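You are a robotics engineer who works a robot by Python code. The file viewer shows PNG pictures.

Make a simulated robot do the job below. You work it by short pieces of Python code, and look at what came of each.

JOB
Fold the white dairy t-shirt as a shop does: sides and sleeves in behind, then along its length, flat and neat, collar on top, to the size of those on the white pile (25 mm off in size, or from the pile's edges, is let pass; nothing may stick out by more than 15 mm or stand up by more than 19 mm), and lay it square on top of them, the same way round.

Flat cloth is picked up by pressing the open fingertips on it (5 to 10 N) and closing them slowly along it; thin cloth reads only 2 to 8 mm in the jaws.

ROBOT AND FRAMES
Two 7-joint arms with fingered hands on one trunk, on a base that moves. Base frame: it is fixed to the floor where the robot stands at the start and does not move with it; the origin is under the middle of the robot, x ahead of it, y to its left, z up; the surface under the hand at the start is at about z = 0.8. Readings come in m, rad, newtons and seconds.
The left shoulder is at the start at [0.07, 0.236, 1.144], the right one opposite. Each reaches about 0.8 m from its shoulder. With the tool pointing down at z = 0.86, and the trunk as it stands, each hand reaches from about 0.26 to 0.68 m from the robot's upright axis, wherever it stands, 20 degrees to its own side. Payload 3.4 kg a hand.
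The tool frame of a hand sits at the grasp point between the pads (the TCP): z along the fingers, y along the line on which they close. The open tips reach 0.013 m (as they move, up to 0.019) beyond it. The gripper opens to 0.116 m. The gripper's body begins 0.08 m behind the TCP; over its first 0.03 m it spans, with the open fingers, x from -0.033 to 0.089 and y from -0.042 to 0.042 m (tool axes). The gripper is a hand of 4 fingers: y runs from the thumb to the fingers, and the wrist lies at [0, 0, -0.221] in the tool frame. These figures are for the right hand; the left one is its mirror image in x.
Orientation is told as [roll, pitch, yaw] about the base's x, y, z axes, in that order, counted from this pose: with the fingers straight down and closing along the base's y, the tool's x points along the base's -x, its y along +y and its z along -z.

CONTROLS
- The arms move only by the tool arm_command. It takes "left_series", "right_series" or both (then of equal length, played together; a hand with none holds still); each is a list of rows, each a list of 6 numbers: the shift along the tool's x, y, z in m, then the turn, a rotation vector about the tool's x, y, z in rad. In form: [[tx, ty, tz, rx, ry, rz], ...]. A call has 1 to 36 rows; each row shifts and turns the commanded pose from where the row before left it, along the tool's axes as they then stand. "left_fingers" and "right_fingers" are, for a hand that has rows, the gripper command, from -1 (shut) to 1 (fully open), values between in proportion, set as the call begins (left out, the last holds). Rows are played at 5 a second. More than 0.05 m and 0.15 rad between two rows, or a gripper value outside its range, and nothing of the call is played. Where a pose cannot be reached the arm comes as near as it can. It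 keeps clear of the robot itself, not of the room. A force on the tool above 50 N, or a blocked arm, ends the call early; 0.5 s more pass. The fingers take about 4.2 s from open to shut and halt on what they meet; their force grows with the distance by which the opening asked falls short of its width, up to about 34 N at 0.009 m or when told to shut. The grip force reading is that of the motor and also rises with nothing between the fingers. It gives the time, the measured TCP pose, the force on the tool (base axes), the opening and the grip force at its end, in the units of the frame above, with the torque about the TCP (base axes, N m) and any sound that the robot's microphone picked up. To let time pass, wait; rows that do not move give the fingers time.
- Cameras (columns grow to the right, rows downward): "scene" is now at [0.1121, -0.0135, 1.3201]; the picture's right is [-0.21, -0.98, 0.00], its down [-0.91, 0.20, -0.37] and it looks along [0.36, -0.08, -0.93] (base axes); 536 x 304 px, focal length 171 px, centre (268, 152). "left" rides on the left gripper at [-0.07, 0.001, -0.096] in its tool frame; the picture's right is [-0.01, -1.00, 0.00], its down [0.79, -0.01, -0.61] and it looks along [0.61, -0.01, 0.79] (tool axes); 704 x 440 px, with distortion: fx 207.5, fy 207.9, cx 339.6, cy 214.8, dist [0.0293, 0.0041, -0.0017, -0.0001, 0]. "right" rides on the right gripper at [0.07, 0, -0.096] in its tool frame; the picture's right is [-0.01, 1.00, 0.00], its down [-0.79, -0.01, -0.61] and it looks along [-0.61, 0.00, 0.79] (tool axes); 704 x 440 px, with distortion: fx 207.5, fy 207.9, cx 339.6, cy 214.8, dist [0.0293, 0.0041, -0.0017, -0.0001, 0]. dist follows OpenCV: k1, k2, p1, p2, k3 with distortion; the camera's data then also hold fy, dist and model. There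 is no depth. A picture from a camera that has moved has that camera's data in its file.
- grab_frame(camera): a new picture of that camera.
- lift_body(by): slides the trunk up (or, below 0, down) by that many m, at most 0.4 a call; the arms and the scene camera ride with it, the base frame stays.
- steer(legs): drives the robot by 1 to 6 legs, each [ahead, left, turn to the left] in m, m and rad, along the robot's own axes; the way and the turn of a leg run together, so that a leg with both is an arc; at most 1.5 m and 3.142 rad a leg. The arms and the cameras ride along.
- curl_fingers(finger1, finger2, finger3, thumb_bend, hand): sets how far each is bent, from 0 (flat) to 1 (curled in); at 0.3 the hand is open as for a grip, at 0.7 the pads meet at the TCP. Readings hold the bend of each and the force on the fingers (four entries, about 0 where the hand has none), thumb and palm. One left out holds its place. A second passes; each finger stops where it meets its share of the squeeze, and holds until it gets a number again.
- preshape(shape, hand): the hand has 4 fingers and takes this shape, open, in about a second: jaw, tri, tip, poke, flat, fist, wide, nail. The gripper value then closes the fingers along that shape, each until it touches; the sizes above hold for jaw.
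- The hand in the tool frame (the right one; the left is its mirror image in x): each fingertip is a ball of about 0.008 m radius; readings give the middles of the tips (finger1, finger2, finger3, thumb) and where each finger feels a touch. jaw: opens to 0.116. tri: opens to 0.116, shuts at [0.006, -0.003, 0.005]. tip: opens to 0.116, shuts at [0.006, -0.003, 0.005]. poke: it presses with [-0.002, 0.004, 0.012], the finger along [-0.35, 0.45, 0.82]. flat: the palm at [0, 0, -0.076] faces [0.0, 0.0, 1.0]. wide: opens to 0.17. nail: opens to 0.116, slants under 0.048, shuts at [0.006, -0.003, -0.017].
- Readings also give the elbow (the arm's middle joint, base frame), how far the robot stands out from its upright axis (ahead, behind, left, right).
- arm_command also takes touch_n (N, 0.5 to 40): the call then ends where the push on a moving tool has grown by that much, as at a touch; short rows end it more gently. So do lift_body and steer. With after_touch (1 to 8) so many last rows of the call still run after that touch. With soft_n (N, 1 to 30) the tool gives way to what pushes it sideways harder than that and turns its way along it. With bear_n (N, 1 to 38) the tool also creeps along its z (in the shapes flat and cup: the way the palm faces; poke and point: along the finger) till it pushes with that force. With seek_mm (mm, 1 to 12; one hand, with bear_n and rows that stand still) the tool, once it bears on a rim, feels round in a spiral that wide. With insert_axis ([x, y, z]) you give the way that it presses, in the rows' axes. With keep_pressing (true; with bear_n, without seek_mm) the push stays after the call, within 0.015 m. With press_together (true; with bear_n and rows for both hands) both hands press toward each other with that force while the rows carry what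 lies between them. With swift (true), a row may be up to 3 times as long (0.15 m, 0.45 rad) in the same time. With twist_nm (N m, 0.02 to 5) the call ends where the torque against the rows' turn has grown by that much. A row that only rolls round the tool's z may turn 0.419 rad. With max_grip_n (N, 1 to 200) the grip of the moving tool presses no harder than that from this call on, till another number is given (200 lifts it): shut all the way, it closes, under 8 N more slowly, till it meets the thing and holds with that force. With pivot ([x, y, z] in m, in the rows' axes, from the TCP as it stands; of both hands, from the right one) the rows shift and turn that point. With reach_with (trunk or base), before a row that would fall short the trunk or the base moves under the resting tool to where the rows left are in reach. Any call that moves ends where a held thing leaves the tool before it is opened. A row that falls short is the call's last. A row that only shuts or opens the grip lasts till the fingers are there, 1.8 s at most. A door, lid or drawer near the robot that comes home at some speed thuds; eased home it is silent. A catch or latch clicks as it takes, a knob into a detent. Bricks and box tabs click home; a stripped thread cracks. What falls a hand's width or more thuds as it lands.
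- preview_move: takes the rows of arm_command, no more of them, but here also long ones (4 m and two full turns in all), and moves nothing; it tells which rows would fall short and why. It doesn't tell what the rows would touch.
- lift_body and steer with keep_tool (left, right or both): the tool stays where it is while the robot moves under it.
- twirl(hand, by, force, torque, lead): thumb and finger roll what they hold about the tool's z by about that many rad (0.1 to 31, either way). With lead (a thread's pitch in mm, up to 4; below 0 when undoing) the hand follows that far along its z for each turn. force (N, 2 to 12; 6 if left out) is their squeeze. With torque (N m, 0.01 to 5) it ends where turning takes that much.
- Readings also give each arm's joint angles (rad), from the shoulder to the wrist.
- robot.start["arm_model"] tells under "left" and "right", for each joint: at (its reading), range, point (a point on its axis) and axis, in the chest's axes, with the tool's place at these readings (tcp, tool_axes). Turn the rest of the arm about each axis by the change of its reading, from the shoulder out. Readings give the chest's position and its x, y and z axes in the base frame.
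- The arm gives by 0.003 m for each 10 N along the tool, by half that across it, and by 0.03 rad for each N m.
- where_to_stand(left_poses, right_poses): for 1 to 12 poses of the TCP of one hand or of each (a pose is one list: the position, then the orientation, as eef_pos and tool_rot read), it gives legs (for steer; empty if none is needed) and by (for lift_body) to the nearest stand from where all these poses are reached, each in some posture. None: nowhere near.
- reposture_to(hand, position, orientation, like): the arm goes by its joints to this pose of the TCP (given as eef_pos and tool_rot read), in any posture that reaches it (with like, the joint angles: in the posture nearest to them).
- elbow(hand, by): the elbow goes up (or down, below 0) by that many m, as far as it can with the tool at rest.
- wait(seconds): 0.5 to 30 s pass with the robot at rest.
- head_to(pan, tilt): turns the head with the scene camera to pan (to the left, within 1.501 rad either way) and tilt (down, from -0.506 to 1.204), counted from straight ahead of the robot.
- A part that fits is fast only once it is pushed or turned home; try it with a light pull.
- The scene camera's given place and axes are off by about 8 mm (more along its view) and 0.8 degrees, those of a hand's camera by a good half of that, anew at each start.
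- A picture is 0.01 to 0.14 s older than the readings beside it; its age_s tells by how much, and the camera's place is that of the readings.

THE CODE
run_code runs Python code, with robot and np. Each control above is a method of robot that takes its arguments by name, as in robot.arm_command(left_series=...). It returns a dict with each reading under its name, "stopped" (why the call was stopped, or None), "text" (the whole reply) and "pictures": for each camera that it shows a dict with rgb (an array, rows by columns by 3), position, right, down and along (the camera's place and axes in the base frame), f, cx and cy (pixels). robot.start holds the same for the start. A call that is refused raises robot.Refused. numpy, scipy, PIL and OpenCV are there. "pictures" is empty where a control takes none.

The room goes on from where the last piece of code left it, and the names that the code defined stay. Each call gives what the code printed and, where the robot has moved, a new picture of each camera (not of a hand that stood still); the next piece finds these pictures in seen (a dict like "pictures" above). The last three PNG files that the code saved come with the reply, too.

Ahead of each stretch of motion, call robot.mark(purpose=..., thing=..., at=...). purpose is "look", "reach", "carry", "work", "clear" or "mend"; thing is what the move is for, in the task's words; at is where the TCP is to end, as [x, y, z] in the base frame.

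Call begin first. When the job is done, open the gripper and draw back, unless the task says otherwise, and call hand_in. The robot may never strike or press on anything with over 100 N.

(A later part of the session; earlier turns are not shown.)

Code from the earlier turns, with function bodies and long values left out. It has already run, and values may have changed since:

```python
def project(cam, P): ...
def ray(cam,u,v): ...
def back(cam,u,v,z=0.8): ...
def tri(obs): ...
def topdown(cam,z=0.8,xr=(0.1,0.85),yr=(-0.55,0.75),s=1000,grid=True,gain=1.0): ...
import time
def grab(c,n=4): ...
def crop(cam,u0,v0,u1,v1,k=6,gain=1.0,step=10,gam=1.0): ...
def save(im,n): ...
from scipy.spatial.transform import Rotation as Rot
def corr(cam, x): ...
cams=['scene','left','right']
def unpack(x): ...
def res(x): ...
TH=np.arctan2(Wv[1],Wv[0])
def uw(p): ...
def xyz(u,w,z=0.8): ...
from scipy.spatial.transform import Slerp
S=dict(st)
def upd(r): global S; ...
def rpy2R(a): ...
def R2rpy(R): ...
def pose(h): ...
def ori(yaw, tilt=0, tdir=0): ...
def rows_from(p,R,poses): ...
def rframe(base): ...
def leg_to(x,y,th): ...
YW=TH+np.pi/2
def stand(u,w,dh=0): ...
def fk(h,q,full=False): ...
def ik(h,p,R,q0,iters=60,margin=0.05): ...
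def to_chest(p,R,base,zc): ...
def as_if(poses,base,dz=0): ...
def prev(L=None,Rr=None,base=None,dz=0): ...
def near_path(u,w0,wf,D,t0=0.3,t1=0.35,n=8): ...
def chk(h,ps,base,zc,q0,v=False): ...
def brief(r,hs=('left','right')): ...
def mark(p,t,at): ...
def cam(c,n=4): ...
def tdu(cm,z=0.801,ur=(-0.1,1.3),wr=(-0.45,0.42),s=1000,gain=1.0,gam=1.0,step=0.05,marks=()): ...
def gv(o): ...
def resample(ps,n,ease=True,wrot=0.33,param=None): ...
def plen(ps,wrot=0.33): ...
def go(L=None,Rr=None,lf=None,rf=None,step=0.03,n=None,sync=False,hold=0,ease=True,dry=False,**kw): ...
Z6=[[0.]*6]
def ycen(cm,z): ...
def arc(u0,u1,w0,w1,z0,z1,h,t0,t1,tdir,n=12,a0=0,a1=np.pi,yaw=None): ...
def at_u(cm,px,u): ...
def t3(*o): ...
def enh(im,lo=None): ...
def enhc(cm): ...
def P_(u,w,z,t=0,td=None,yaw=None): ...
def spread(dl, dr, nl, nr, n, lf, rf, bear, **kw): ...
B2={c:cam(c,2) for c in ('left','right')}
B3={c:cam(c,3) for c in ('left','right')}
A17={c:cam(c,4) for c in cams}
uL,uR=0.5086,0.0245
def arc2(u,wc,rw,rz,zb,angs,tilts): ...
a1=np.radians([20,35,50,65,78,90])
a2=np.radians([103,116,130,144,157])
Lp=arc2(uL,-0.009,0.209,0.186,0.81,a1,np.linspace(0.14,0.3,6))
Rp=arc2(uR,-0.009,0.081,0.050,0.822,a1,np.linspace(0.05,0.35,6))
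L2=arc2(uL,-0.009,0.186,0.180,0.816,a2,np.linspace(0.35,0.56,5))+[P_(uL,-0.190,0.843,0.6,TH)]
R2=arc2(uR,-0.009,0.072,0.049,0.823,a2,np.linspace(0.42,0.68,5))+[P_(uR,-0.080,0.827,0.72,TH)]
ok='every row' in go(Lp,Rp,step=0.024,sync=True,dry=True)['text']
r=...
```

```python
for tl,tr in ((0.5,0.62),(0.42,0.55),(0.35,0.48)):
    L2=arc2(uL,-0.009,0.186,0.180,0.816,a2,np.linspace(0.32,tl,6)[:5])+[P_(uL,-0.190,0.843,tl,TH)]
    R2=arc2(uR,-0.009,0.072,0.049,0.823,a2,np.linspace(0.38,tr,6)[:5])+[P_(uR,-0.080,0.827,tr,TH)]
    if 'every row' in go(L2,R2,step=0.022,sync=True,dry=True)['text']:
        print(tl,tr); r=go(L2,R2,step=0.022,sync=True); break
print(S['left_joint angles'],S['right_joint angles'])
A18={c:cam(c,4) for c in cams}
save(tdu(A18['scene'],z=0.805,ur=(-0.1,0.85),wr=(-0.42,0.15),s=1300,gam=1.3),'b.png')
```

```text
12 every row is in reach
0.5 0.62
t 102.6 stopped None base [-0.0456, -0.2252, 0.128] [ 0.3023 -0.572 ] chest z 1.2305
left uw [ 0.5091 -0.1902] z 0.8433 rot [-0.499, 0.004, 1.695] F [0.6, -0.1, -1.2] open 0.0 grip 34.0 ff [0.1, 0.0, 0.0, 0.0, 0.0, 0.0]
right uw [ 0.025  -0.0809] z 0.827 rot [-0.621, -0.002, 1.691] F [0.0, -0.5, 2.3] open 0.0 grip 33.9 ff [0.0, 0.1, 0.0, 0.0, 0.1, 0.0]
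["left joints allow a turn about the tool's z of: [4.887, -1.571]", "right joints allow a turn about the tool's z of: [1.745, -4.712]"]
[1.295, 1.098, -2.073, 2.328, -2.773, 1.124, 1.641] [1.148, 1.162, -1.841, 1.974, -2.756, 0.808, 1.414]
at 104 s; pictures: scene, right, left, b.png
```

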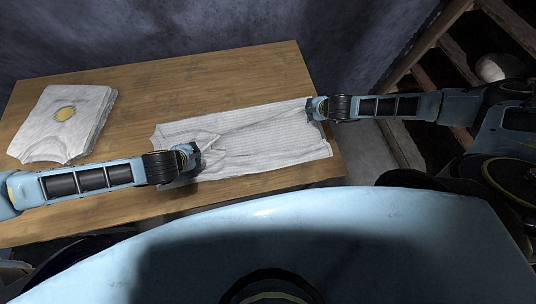

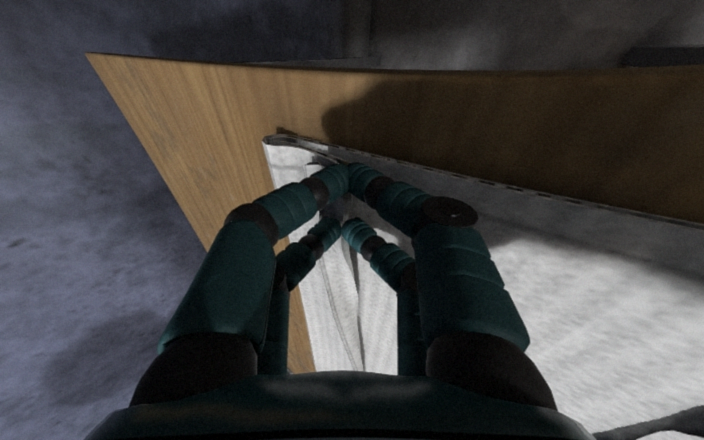

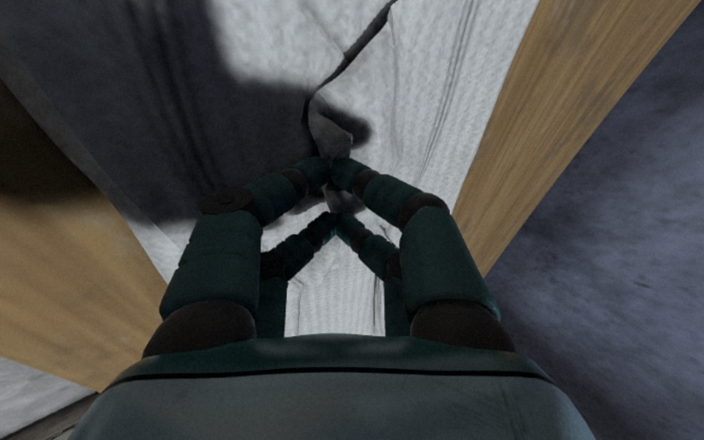

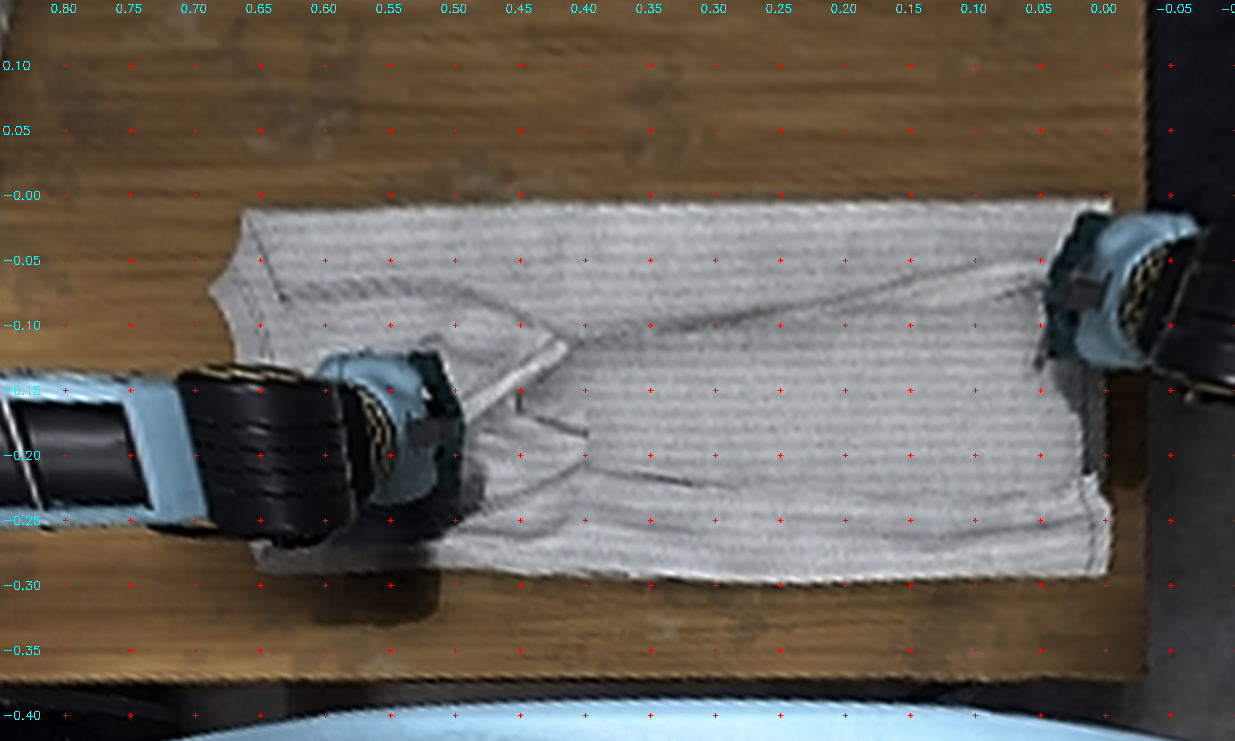

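```python
save(np.hstack([crop(A18['left'],270,60,410,340,4,step=20,gam=0.7),crop(A18['right'],250,100,410,380,4,step=20,gam=0.7)]),'a.png')
save(crop(A18['scene'],145,90,340,185,7,step=10,gam=1.4),'b.png')
```

```text
at 104 s; pictures: a.png, b.png
```

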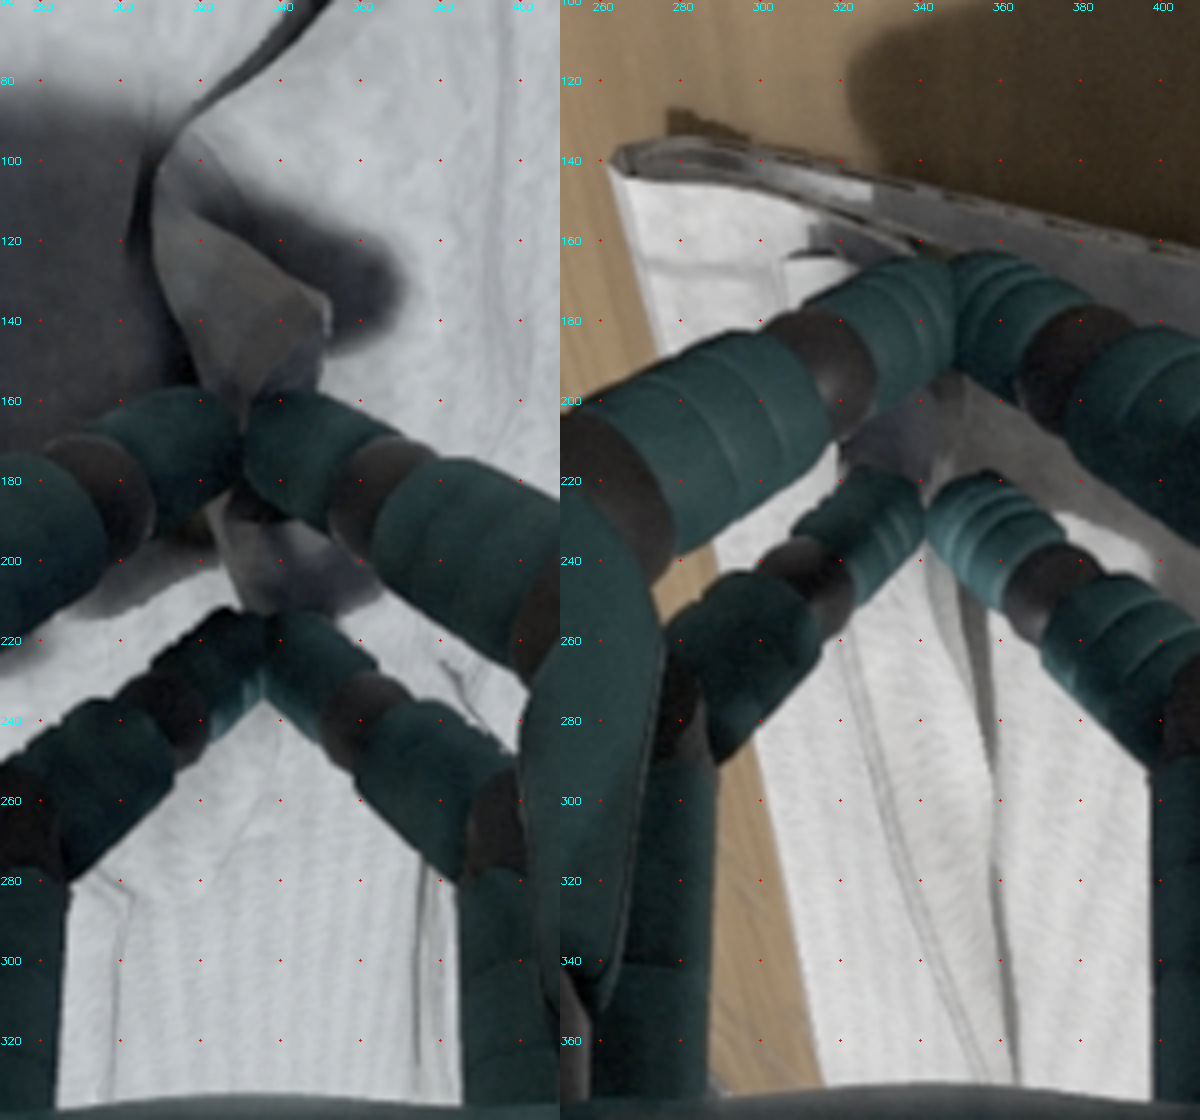

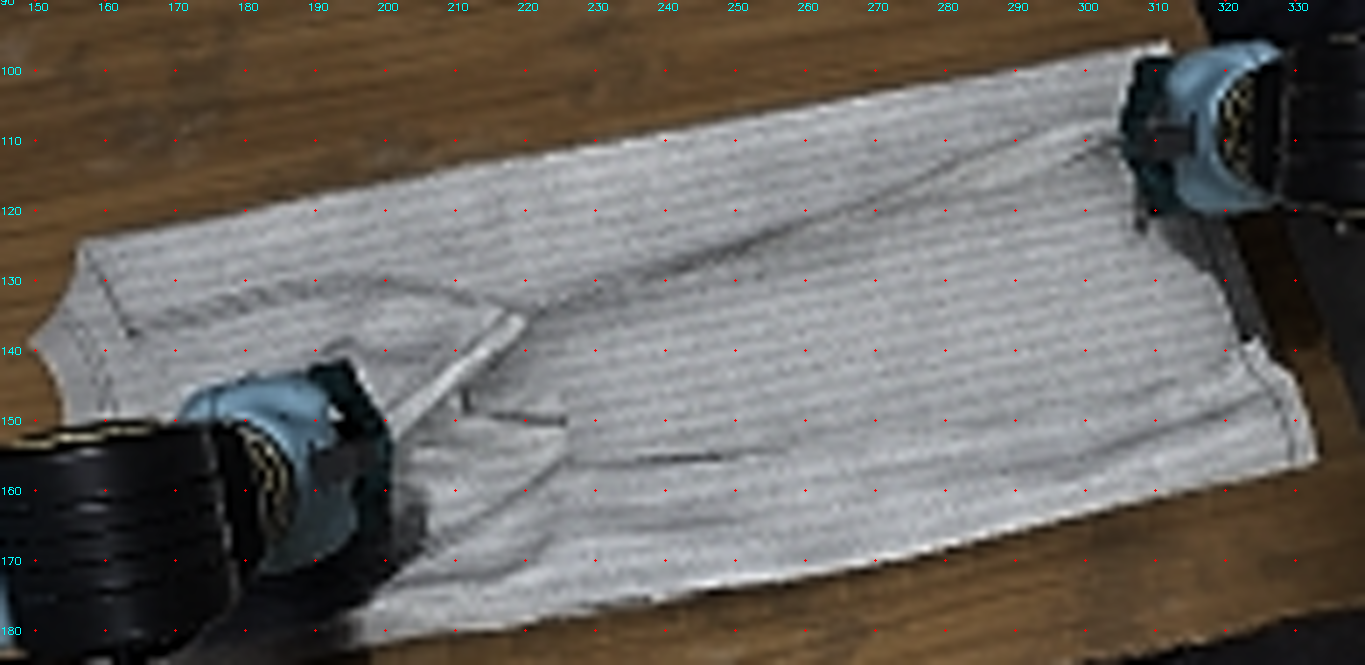

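```python
mark('clear','far side of the white dairy t-shirt',xyz(0.509,-0.265,0.90))
r=go([P_(0.509,-0.194,0.839,0.44,TH)],[P_(0.025,-0.086,0.828,0.54,TH)],lf=gv(0.02),rf=gv(0.02),n=5)
Lp=[P_(0.509,-0.215,0.835,0.2,TH),P_(0.509,-0.245,0.835,0.05,TH),P_(0.509,-0.258,0.85,0,TH),P_(0.505,-0.26,0.90)]
Rp=[P_(0.025,-0.11,0.8255,0.22,TH),P_(0.025,-0.14,0.8245,0.05,TH),P_(0.025,-0.152,0.84,0,TH),P_(0.025,-0.15,0.90)]
if 'every row' in go(Lp,Rp,step=0.02,sync=True,dry=True)['text']: r=go(Lp,Rp,step=0.02,sync=True)
A19={c:cam(c,5) for c in cams}
save(tdu(A19['scene'],z=0.805,ur=(-0.1,0.85),wr=(-0.42,0.15),s=1300,gam=1.3),'b.png')
save(np.hstack([crop(A19['left'],300,0,600,330,3,step=20,gam=0.9),crop(A19['right'],200,80,380,410,3,step=20,gam=0.9)]),'a.png')
```

```text
t 105.2 stopped None base [-0.0456, -0.2252, 0.128] [ 0.3023 -0.572 ] chest z 1.2309
left uw [ 0.5094 -0.194 ] z 0.8388 rot [-0.447, -0.007, 1.693] F [0.5, -0.4, -1.1] open 0.0189 grip 0.1 ff [0.0, 0.0, 0.0, 0.0, 0.0, 0.0]
right uw [ 0.0246 -0.0851] z 0.828 rot [-0.538, 0.0, 1.691] F [0.4, -0.8, 1.6] open 0.0195 grip 0.1 ff [0.0, 0.1, 0.0, 0.0, 0.0, 0.0]
["left joints allow a turn about the tool's z of: [4.887, -1.571]", "right joints allow a turn about the tool's z of: [1.92, -4.712]"]
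13 every row is in reach
t 108.4 stopped None base [-0.0456, -0.2252, 0.128] [ 0.3023 -0.572 ] chest z 1.2292
left uw [ 0.505  -0.2607] z 0.9003 rot [0.003, 0.003, 1.689] F [0.1, -0.5, -0.1] open 0.0191 grip 0.0 ff [0.0, 0.0, 0.0, 0.0, 0.1, 0.1]
right uw [ 0.0246 -0.1505] z 0.8999 rot [-0.003, 0.005, 1.693] F [-0.5, 0.1, -0.1] open 0.0195 grip 0.0 ff [0.2, 0.0, 0.1, 0.0, 0.1, 0.1]
["left joints allow a turn about the tool's z of: [4.363, -1.745]", "right joints allow a turn about the tool's z of: [2.094, -3.84]"]
at 108 s; pictures: scene, right, left, b.png, a.png
```

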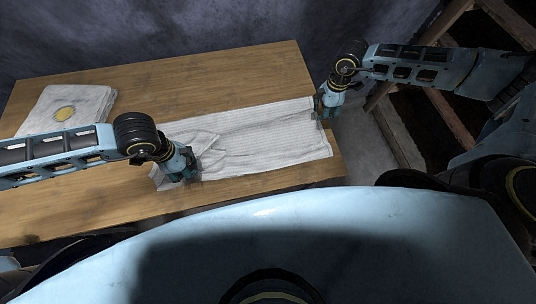

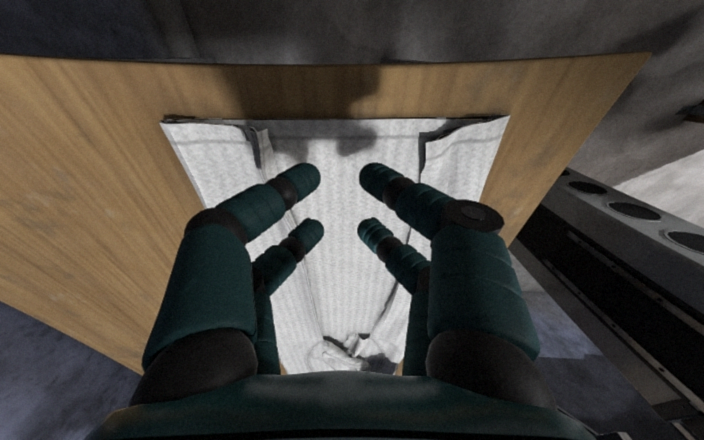

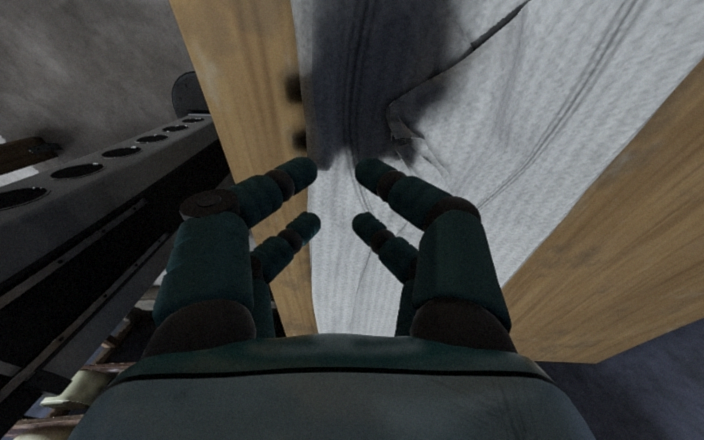

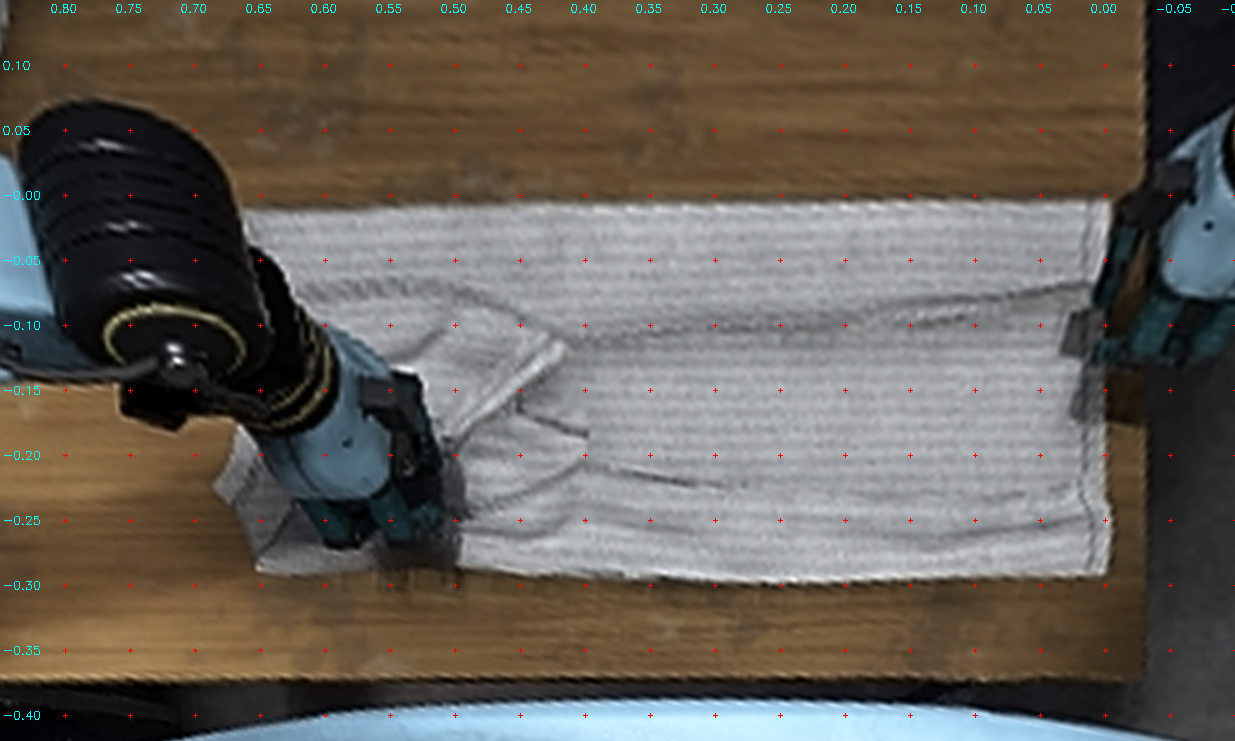

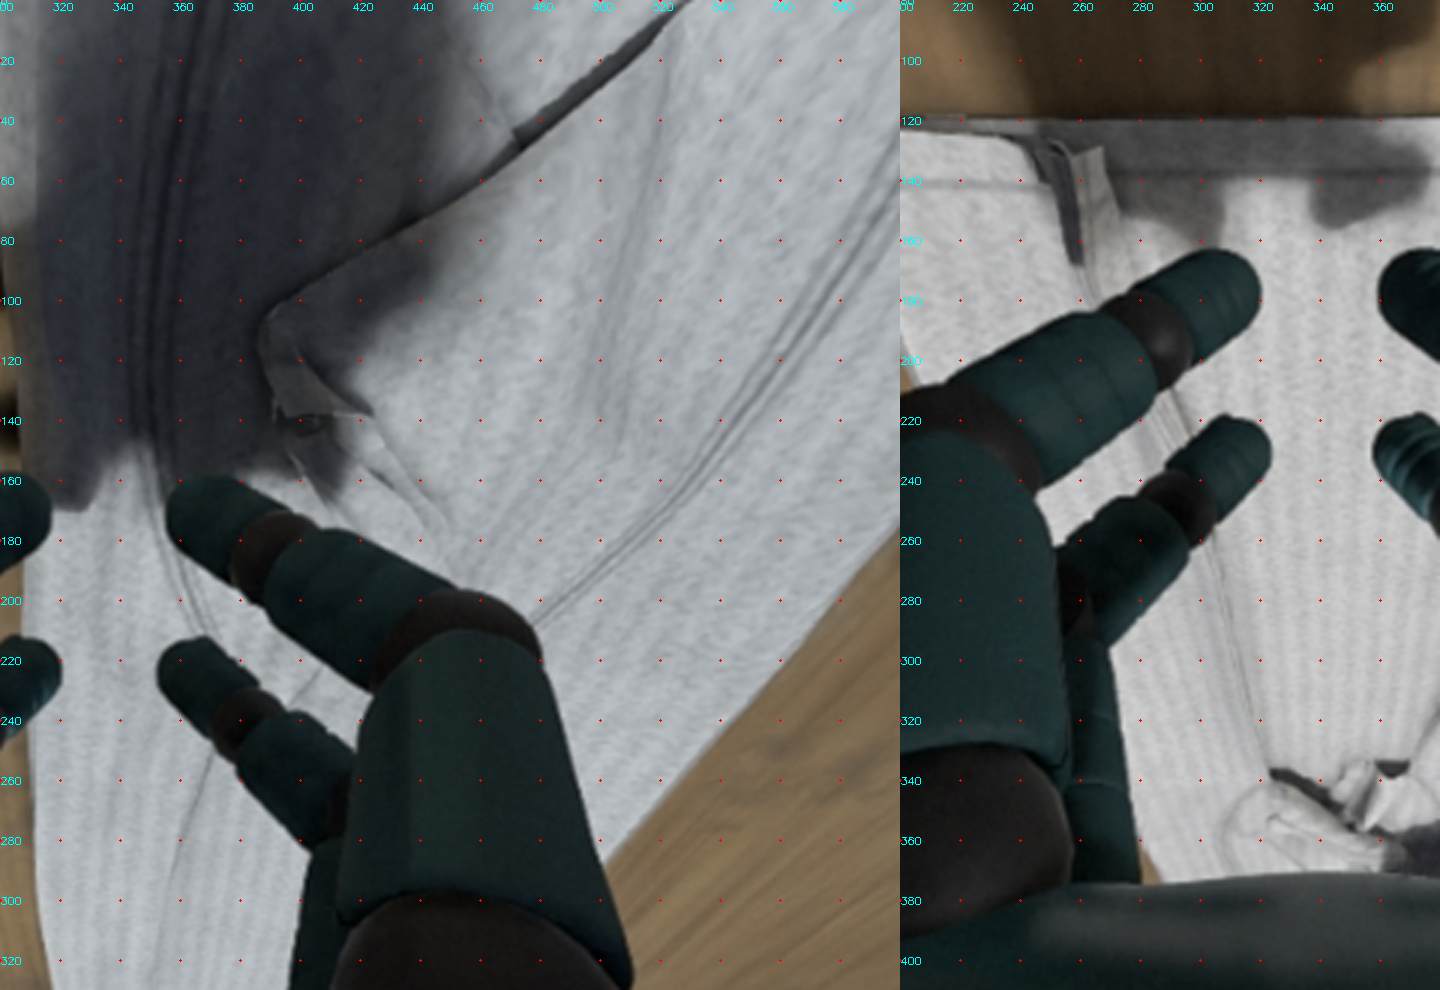

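```python
for px in [(252,127),(258,130),(268,129),(245,127),(420,135),(425,143),(165,122),(510,116),(340,119)]:
    print(px,[np.round(uw(back(A19['right'],*px,z)),3) for z in (0.803,0.815,0.825)])
for px in [(388,110),(392,137),(423,137),(447,176),(470,45)]:
    print('L',px,[np.round(uw(back(A19['left'],*px,z)),3) for z in (0.81,0.825)])
for u0 in (0.03,):
    print('far edge',[np.round(uw(back(A19['right'],*p,0.81)),3) for p in ((165,125),(190,190),(272,300))],'near edge',[np.round(uw(back(A19['right'],*p,0.81)),3) for p in ((510,118),(487,195),(408,340))])
```

```text
(252, 127) [array([ 0.006, -0.073]), array([ 0.003, -0.078]), array([ 0.   , -0.082])]
(258, 130) [array([ 0.008, -0.078]), array([ 0.005, -0.082]), array([ 0.002, -0.086])]
(268, 129) [array([ 0.007, -0.087]), array([ 0.004, -0.091]), array([ 0.001, -0.094])]
(245, 127) [array([ 0.006, -0.067]), array([ 0.003, -0.072]), array([ 0.   , -0.077])]
(420, 135) [array([ 0.013, -0.22 ]), array([ 0.009, -0.216]), array([ 0.007, -0.212])]
(425, 143) [array([ 0.02 , -0.226]), array([ 0.016, -0.221]), array([ 0.013, -0.217])]
(165, 122) [array([ 0.003, -0.002]), array([-0.   , -0.011]), array([-0.003, -0.019])]
(510, 116) [array([-0.001, -0.29 ]), array([-0.003, -0.281]), array([-0.006, -0.274])]
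(340, 119) [array([-0.001, -0.149]), array([-0.003, -0.149]), array([-0.006, -0.15 ])]
L (388, 110) [array([ 0.537, -0.22 ]), array([ 0.539, -0.223])]
L (392, 137) [array([ 0.515, -0.213]), array([ 0.52 , -0.217])]
L (423, 137) [array([ 0.515, -0.186]), array([ 0.52 , -0.192])]
L (447, 176) [array([ 0.478, -0.153]), array([ 0.485, -0.162])]
L (470, 45) [array([ 0.575, -0.171]), array([ 0.575, -0.178])]
far edge [array([ 0.003, -0.006]), array([0.064, 0.002]), array([ 0.266, -0.04 ])] near edge [array([-0.001, -0.286]), array([ 0.071, -0.299]), array([ 0.409, -0.283])]
at 108 s; pictures: none, as the robot has not moved
```

```python
mark('work','press the sleeves and hem edge of the white dairy t-shirt flat',xyz(0.515,-0.168,0.825))
r=go([P_(0.513,-0.19,0.885),P_(0.515,-0.168,0.86),P_(0.515,-0.168,0.832)],[P_(0.027,-0.11,0.88),P_(0.027,-0.095,0.855),P_(0.027,-0.095,0.823)],n=8,sync=True)
r=robot.arm_command(left_series=Z6*8,right_series=Z6*8,bear_n=10); brief(r)
r=go([P_(0.515,-0.168,0.86),P_(0.49,-0.20,0.905)],[P_(0.027,-0.095,0.86),P_(0.027,-0.07,0.905)],n=5,sync=True)
A20={c:cam(c,5) for c in cams}
save(tdu(A20['scene'],z=0.805,ur=(-0.1,0.85),wr=(-0.42,0.15),s=1300,gam=1.3),'b.png')
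save(np.hstack([crop(A20['left'],250,0,500,300,3,step=20,gam=0.8),crop(A20['right'],280,90,440,390,3,step=20,gam=0.9)]),'a.png')
```

```text
t 110.6 stopped None base [-0.0456, -0.2252, 0.128] [ 0.3023 -0.572 ] chest z 1.2298
left uw [ 0.5149 -0.1672] z 0.8317 rot [0.003, 0.002, 1.689] F [0.0, -1.0, 0.6] open 0.0191 grip 0.1 ff [0.0, 0.1, 0.1, 0.1, 0.1, 0.0]
right uw [ 0.0279 -0.0945] z 0.8232 rot [0.002, -0.002, 1.693] F [-0.4, -0.3, 1.1] open 0.0195 grip 0.0 ff [0.1, 0.0, 0.0, 0.0, 0.0, 0.0]
["left joints allow a turn about the tool's z of: [4.014, -1.92]", "right joints allow a turn about the tool's z of: [2.269, -3.665]"]
t 112.9 stopped None base [-0.0456, -0.2252, 0.128] [ 0.3023 -0.572 ] chest z 1.23
left uw [ 0.5146 -0.1677] z 0.8196 rot [0.002, 0.005, 1.689] F [-0.1, -0.3, 8.8] open 0.0208 grip 0.1 ff [0.0, 0.0, 0.0, 0.0, 0.0, 0.0]
right uw [ 0.0279 -0.0944] z 0.8169 rot [-0.005, -0.004, 1.693] F [0.9, -0.1, 9.5] open 0.0199 grip 0.1 ff [0.0, 0.1, 0.0, 0.0, 0.0, 0.0]
t 115.0 stopped None base [-0.0456, -0.2252, 0.128] [ 0.3023 -0.572 ] chest z 1.2298
left uw [ 0.4897 -0.2001] z 0.9027 rot [0.002, -0.005, 1.689] F [0.7, -0.6, 0.1] open 0.0178 grip 0.1 ff [0.0, 0.1, 0.0, 0.0, 0.0, 0.0]
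right uw [ 0.0271 -0.0701] z 0.9012 rot [0.002, -0.002, 1.693] F [-0.3, 0.1, 0.0] open 0.0191 grip 0.1 ff [0.1, 0.0, 0.0, 0.0, 0.1, 0.0]
["left joints allow a turn about the tool's z of: [4.189, -1.745]", "right joints allow a turn about the tool's z of: [2.269, -3.665]"]
at 115 s; pictures: scene, right, left, b.png, a.png
```

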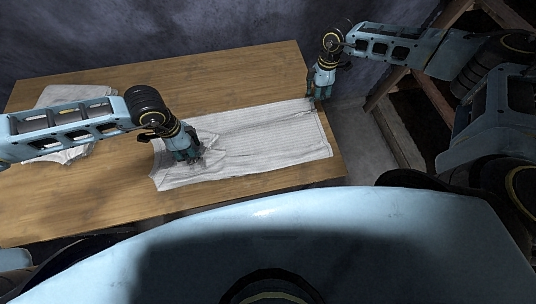

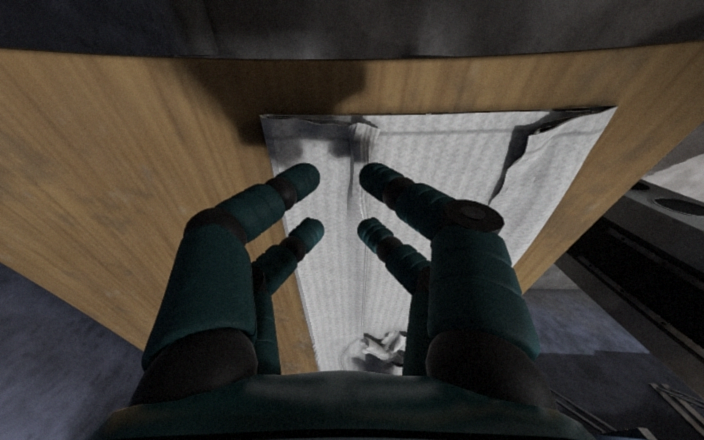

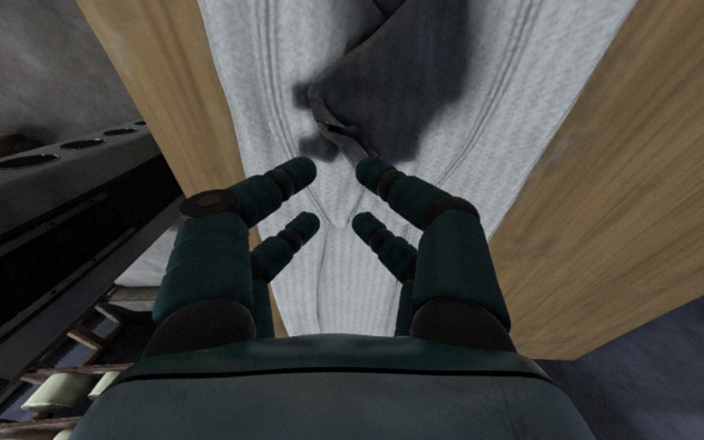

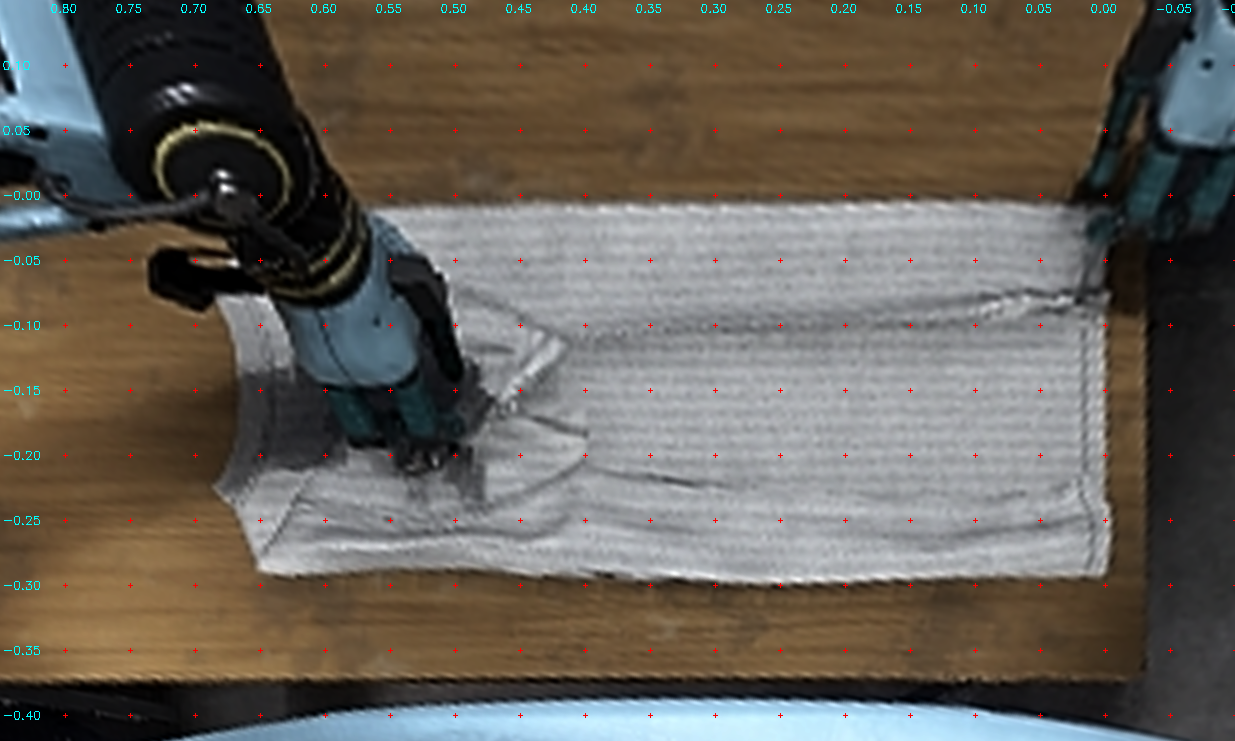

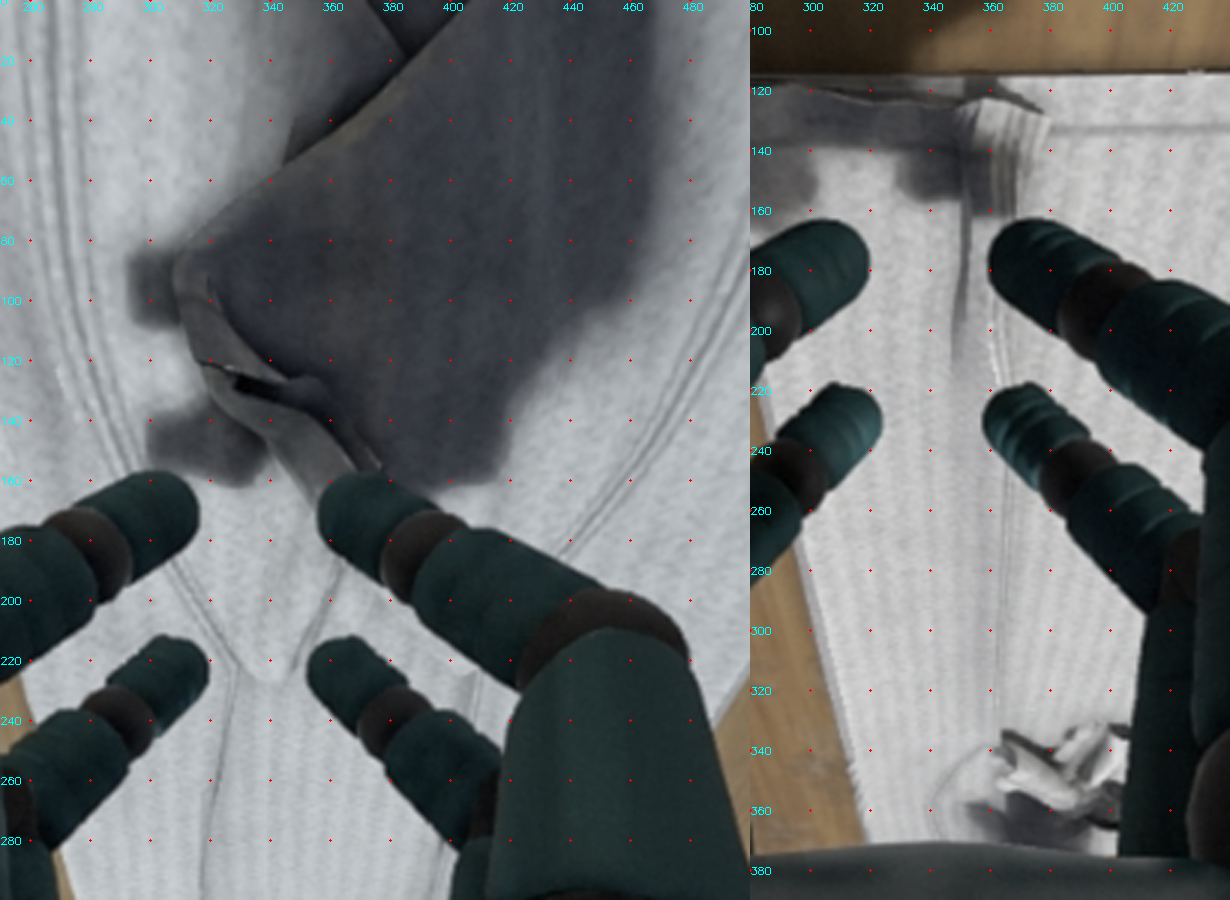

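```python
A20['right']=cam('right',12)
save(np.vstack([crop(A19['right'],290,320,420,378,9,step=10,gam=1.2),crop(A20['right'],300,320,430,378,9,step=10,gam=1.2)]),'a.png')
for z in (0.80,0.81,0.82,0.83,0.84):
    print(z,[np.round(project(A20['right'],xyz(*p,z)),1) for p in ((0.41,-0.115),(0.40,-0.185),(0.46,-0.16),(0.52,-0.2))],[np.round(project(A20['scene'],xyz(*p,z)),1) for p in ((0.52,-0.2),)])
```

```text
0.8 [array([363. , 331.5]), array([398. , 329.3]), array([382.1, 342.1]), array([396.2, 353.1])] [array([194.7, 160.8])]
0.81 [array([363.5, 336.8]), array([399.2, 334.7]), array([382.9, 347.2]), array([397.2, 358.1])] [array([193.6, 159.9])]
0.82 [array([363.9, 342.4]), array([400.4, 340.3]), array([383.8, 352.6]), array([398.2, 363.3])] [array([192.5, 159.1])]
0.83 [array([364.4, 348.2]), array([401.7, 346.1]), array([384.6, 358.2]), array([399.3, 368.7])] [array([191.4, 158.2])]
0.84 [array([365. , 354.2]), array([403. , 352.2]), array([385.5, 364.1]), array([400.4, 374.3])] [array([190.2, 157.2])]
at 115 s; pictures: a.png
```

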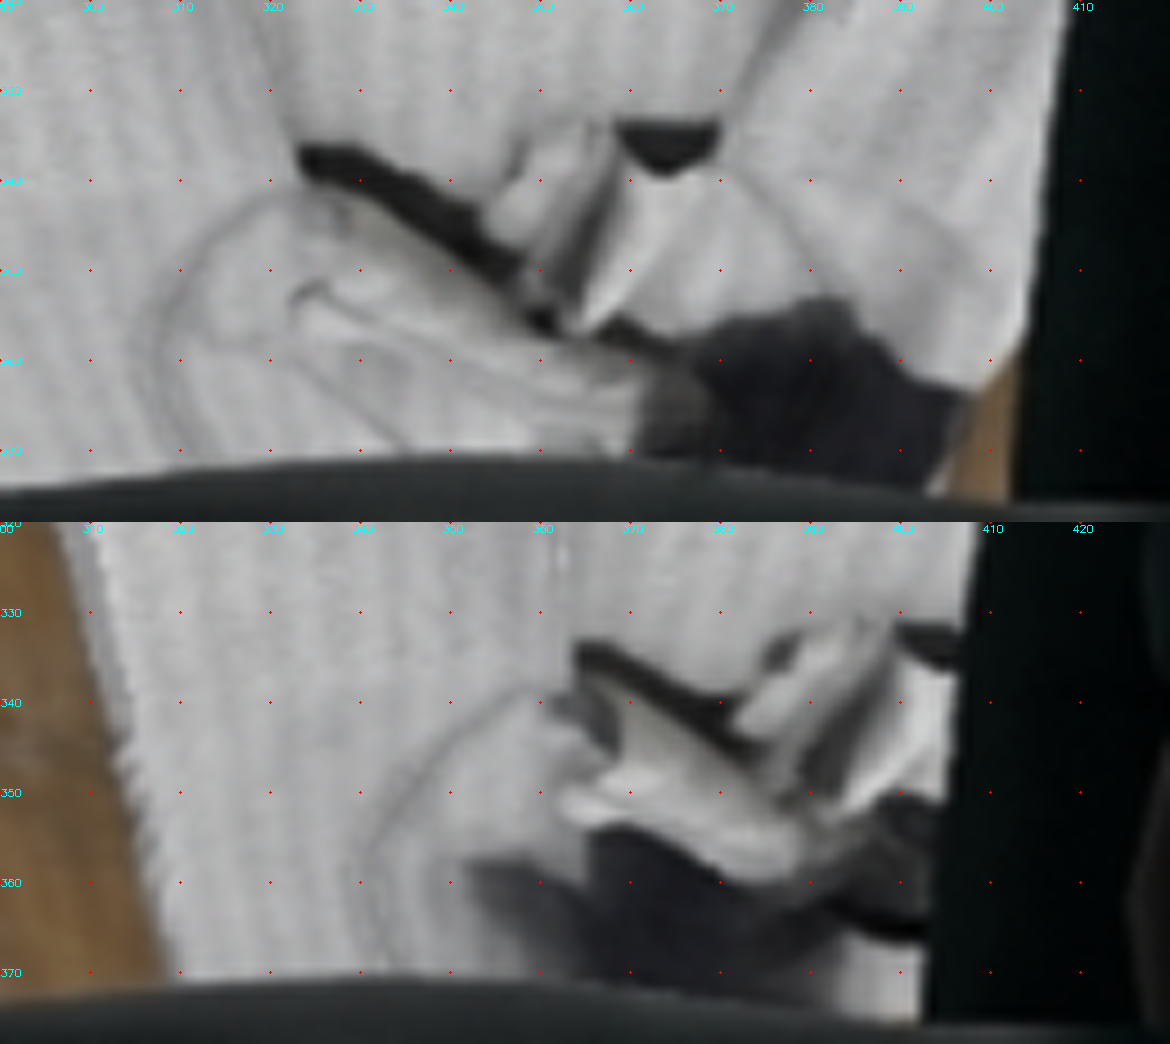

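```python
UD=TH+np.pi/2; Y2=YW+np.pi/2
def Q_(u,w,z,t=0,yaw=Y2): return (xyz(u,w,z),ori(yaw,t,UD+np.pi))   # t>0: fingers point back toward -u
wL,wR=-0.262,-0.034
def phaseA(w,yaw): return [Q_(0.026,w,0.89,0,yaw),Q_(0.026,w,0.817,0,yaw),Q_(0.04,w,0.817,0,yaw),Q_(0.07,w,0.92,0,yaw),Q_(0.13,w,1.02,0,yaw),Q_(0.20,w,1.08,0,yaw)]
def phaseC(w,yaw): return [Q_(0.43,w,1.08,0,yaw),Q_(0.52,w,0.99,0.15,yaw),Q_(0.585,w,0.90,0.3,yaw),Q_(0.62,w,0.83,0.4,yaw),Q_(0.67,w,0.84,0.0,yaw)]
def crease(w,yaw): return [Q_(0.5,w,0.9,0,yaw),Q_(0.35,w,0.88,0,yaw),Q_(0.35,w,0.82,0,yaw),Q_(0.45,w,1.0,0,yaw),Q_(0.52,w,1.2,0,yaw)]
for yl in (Y2,Y2-np.pi):
    print('== left yaw',np.degrees(yl))
    mid=[(xyz(0.25,-0.25,0.9),ori((YW+yl)/2))]; midR=[(xyz(0.03,-0.05,0.9),ori((YW+Y2)/2))]
    prev(mid+phaseA(wL,yl),midR+phaseA(wR,Y2),stand(0.225,-0.585))
    for ur in (0.66,0.70):
        prev([(xyz(ur,-0.25,1.0),ori((YW+yl)/2))]+phaseC(wL,yl),[(xyz(ur-0.3,-0.05,1.0),ori((YW+Y2)/2))]+phaseC(wR,Y2),stand(ur,-0.58))
    prev([(xyz(0.55,-0.25,1.0),ori((YW+yl)/2))]+crease(wL,yl),[(xyz(0.3,-0.05,1.0),ori((YW+Y2)/2))]+crease(wR,Y2),stand(0.55,-0.58))
    chk('left',phaseA(wL,yl),stand(0.225,-0.585),1.23,[1.892,0.501,-1.684,1.297,-1.311,1.689,2.5 if yl==Y2 else -0.5],True)
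```

```text
== left yaw 186.94265569725303
left hand would fall short: row 2, 3, 4, 5, 6, 7 (row 2: the arm would meet the robot's body; short by 0.02 m and 0.07 rad; another posture of the arm reaches the last pose; with reach_with the robot looks for a place from which the rows are in reach)
left hand would fall short: row 2, 3, 5, 6 (row 2: the arm would meet the robot's body; short by 0.044 m and 0.157 rad; another posture of the arm reaches the last pose; with reach_with the robot looks for a place from which the rows are in reach)
right hand would fall short: row 5 (row 5: the arm would meet the robot's body; short by 0.011 m and 0.017 rad; another posture of the arm reaches the last pose; with reach_with the robot looks for a place from which the rows are in reach)
left hand would fall short: row 2, 3, 4, 5, 6 (row 2: the arm would meet the robot's body; short by 0.072 m and 0.209 rad; another posture of the arm reaches the last pose; with reach_with the robot looks for a place from which the rows are in reach)
right hand would fall short: row 5 (row 5: the arm would meet the other arm; short by 0.02 m and 0.017 rad; another posture of the arm reaches the last pose; with reach_with the robot looks for a place from which the rows are in reach)
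left hand would fall short: row 3, 4, 5, 6 (row 3: the arm would meet the robot's body; short by 0.047 m and 0.0 rad; another posture of the arm reaches the last pose; with reach_with the robot looks for a place from which the rows are in reach)
[ 0.7946 -0.3514 -1.2752  1.2672 -2.4541  1.7659  2.952 ] [ 0.2499  0.1168 -0.1667]
[ 0.7737 -0.3514 -1.4156  1.1029 -2.4257  1.5568  2.952 ] [ 0.2434  0.1159 -0.173 ]
[ 0.7707 -0.3514 -1.4105  1.1003 -2.4335  1.5789  2.952 ] [ 0.243   0.1159 -0.1734]
[ 0.7439 -0.298  -1.1807  1.4466 -2.5144  1.9473  2.952 ] [ 0.2474  0.131  -0.1787]
[ 1.0674 -0.0746 -1.1515  1.6256 -2.0529  1.9571  2.952 ] [ 0.3103  0.1902 -0.1197]
[ 1.3059  0.2143 -1.1369  1.8198 -1.6849  1.9571  2.952 ] [ 0.3337  0.2695 -0.059 ]
== left yaw 6.942655697253045
left hand would fall short: row 2, 3, 4 (row 2: the arm would meet the robot's body; short by 0.006 m and 0.017 rad; another posture of the arm reaches the last pose; with reach_with the robot looks for a place from which the rows are in reach)
left hand would fall short: row 2 (row 2: joint 2 at its end (1 is at the shoulder); short by 0.031 m and 0.105 rad; another posture of the arm reaches the last pose; with reach_with the robot looks for a place from which the rows are in reach)
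right hand would fall short: row 5 (row 5: the arm would meet the robot's body; short by 0.011 m and 0.017 rad; another posture of the arm reaches the last pose; with reach_with the robot looks for a place from which the rows are in reach)
left hand would fall short: row 2, 3 (row 2: the arm would meet the robot's body; short by 0.072 m and 0.209 rad; another posture of the arm reaches the last pose; with reach_with the robot looks for a place from which the rows are in reach)
left hand would fall short: row 3, 4 (row 3: the arm would meet the robot's body; short by 0.01 m and 0.0 rad; another posture of the arm reaches the last pose; with reach_with the robot looks for a place from which the rows are in reach)
[ 1.1891 -0.3514 -1.6307  1.2061 -1.9278  1.5115  0.0224] [ 0.296   0.1157 -0.0928]
[ 1.0324 -0.3514 -1.7137  1.0694 -2.0334  1.4055 -0.0302] [ 0.2775  0.1159 -0.1294]
[ 0.953  -0.3514 -1.6121  1.0854 -2.1646  1.4635 -0.0887] [ 0.2682  0.1156 -0.1433]
[ 1.0939 -0.2109 -1.4612  1.4464 -2.0617  1.7072  0.0266] [ 0.3012  0.1516 -0.1165]
[ 1.2002 -0.0489 -1.2626  1.7544 -1.8966  1.94    0.1136] [ 0.3239  0.1961 -0.0896]
[ 1.3781  0.1857 -1.1943  1.9711 -1.6172  1.9557  0.1701] [ 0.338   0.261  -0.0413]
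at 115 s; pictures: scene
```

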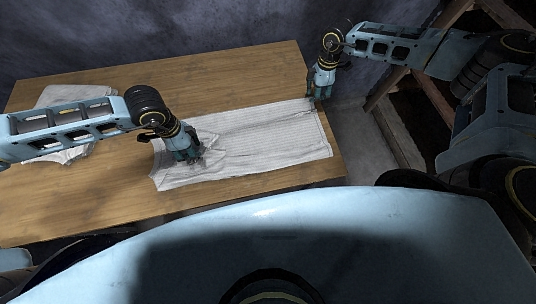

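```python
import re
def pv(L,Rr,base,dz=0):
    kw={}
    for h,ps in (('left',L),('right',Rr)):
        ps=as_if(ps,base,dz); p0,Rc=pose(h)
        mid=Slerp([0,1],Rot.from_matrix([Rc,ps[0][1]]))(0.5).as_matrix()
        kw[h+'_series']=rows_from(p0,Rc,[((p0+ps[0][0])/2+[0,0,0.02],mid)]+ps)
    t=robot.preview_move(**kw)['text']; out=[]
    for l in t.split('\n'):
        m=re.match(r'(left|right) hand would fall short: row ([\d, ]+) \(row \d+: (.*?); short by ([\d.]+)',l)
        if m: out.append('%s%s %s %s'%(m[1][0],[int(a)-2 for a in m[2].split(',')],m[3][:28].replace('the arm would meet',''),m[4]))
    return ' | '.join(out) or 'OK'
t0=time.time()
for yl in (Y2-np.pi,Y2):
  for dh in (0,10,20):
    for ur,wr in ((0.05,-0.61),(0.12,-0.61),(0.18,-0.60)):
        print(round(np.degrees(yl)),dh,ur,wr,pv(phaseA(wL,yl),phaseA(wR,Y2),stand(ur,wr,np.radians(dh)),-0.085))
print('swapped: right near, left far')
for dh in (-20,-35):
    for ur,wr in ((0.25,-0.54),(0.32,-0.52),(0.38,-0.50)):
        print(dh,ur,wr,pv(phaseA(wR,Y2-np.pi),phaseA(wL,Y2-np.pi),stand(ur,wr,np.radians(dh))))
print(time.time()-t0)
```

```text
7 0 0.05 -0.61 r[4, 5]  the robot 0.064
7 0 0.12 -0.61 r[5]  the robot 0.071
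7 0 0.18 -0.6 OK
7 10 0.05 -0.61 r[5] the arm is stretched 0.058
7 10 0.12 -0.61 OK
7 10 0.18 -0.6 l[0, 1, 2] joint 2 at its end (1 is at  0.009
7 20 0.05 -0.61 OK
7 20 0.12 -0.61 l[0, 1] joint 2 at its end (1 is at  0.005
7 20 0.18 -0.6 l[0, 1, 2, 3] joint 2 at its end (1 is at  0.062
187 0 0.05 -0.61 r[4, 5]  the robot 0.064
187 0 0.12 -0.61 l[1]  the robot 0.009 | r[5]  the robot 0.071
187 0 0.18 -0.6 l[3, 4, 5] joint 6, 7 at its end (1 is  0.044
187 10 0.05 -0.61 r[5] the arm is stretched 0.058
187 10 0.12 -0.61 OK
187 10 0.18 -0.6 l[0, 1, 2, 4, 5]  the robot 0.014
187 20 0.05 -0.61 OK
187 20 0.12 -0.61 l[0, 1] joint 2 at its end (1 is at  0.005
187 20 0.18 -0.6 l[0, 1, 2, 3] joint 2 at its end (1 is at  0.062
swapped: right near, left far
-20 0.25 -0.54 l[1]  the robot 0.017
-20 0.32 -0.52 l[0, 1, 2, 3] joint 2 at its end (1 is at  0.034
-20 0.38 -0.5 l[0, 1, 2, 3, 4] joint 2 at its end (1 is at  0.079
-35 0.25 -0.54 OK
-35 0.32 -0.52 OK
-35 0.38 -0.5 l[0, 1, 2] the arm is stretched 0.007
8.566622018814087
at 115 s; pictures: scene
```

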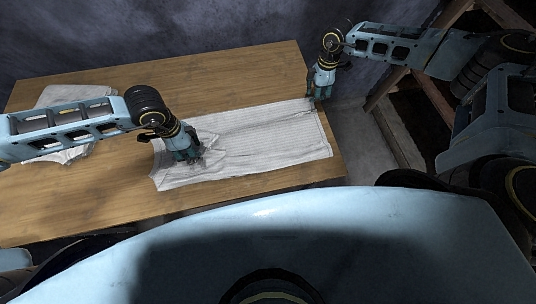

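```python
print('C')
for dh,ur,wr in ((10,0.50,-0.58),(10,0.56,-0.58),(10,0.60,-0.56),(25,0.40,-0.55),(25,0.46,-0.54),(25,0.52,-0.52),(35,0.32,-0.52),(35,0.38,-0.50),(35,0.44,-0.48),(45,0.28,-0.48),(45,0.34,-0.46)):
    print(dh,ur,wr,pv(phaseC(wL,Y2),phaseC(wR,Y2),stand(ur,wr,np.radians(dh)),-0.085))
print('crease')
for dh,ur,wr in ((10,0.42,-0.59),(10,0.46,-0.59),(20,0.36,-0.58),(25,0.28,-0.57),(25,0.34,-0.57),(35,0.22,-0.55),(35,0.28,-0.55)):
    print(dh,ur,wr,pv(crease(wL,Y2),crease(wR,Y2),stand(ur,wr,np.radians(dh)),-0.085))
```

```text
C
10 0.5 -0.58 r[3, 4] joint 2 at its end (1 is at  0.064
10 0.56 -0.58 OK
10 0.6 -0.56 l[0, 1]  the robot 0.037
25 0.4 -0.55 r[3, 4] the arm is stretched 0.048
25 0.46 -0.54 OK
25 0.52 -0.52 l[0, 1]  the robot 0.046
35 0.32 -0.52 r[3, 4] the arm is stretched 0.058
35 0.38 -0.5 OK
35 0.44 -0.48 l[0, 1]  the robot 0.067
45 0.28 -0.48 r[3, 4] the arm is stretched 0.024
45 0.34 -0.46 OK
crease
10 0.42 -0.59 l[3, 4] joint 6, 7 at its end (1 is  0.11 | r[4] the arm is stretched 0.061
10 0.46 -0.59 l[3, 4] joint 6, 7 at its end (1 is  0.104 | r[4] joint 6 at its end (1 is at  0.025
20 0.36 -0.58 r[4] joint 6 at its end (1 is at  0.039
25 0.28 -0.57 r[4] the arm is stretched 0.081
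25 0.34 -0.57 r[4] joint 6 at its end (1 is at  0.015
35 0.22 -0.55 r[4] the arm is stretched 0.065
35 0.28 -0.55 OK
at 115 s; pictures: scene
```

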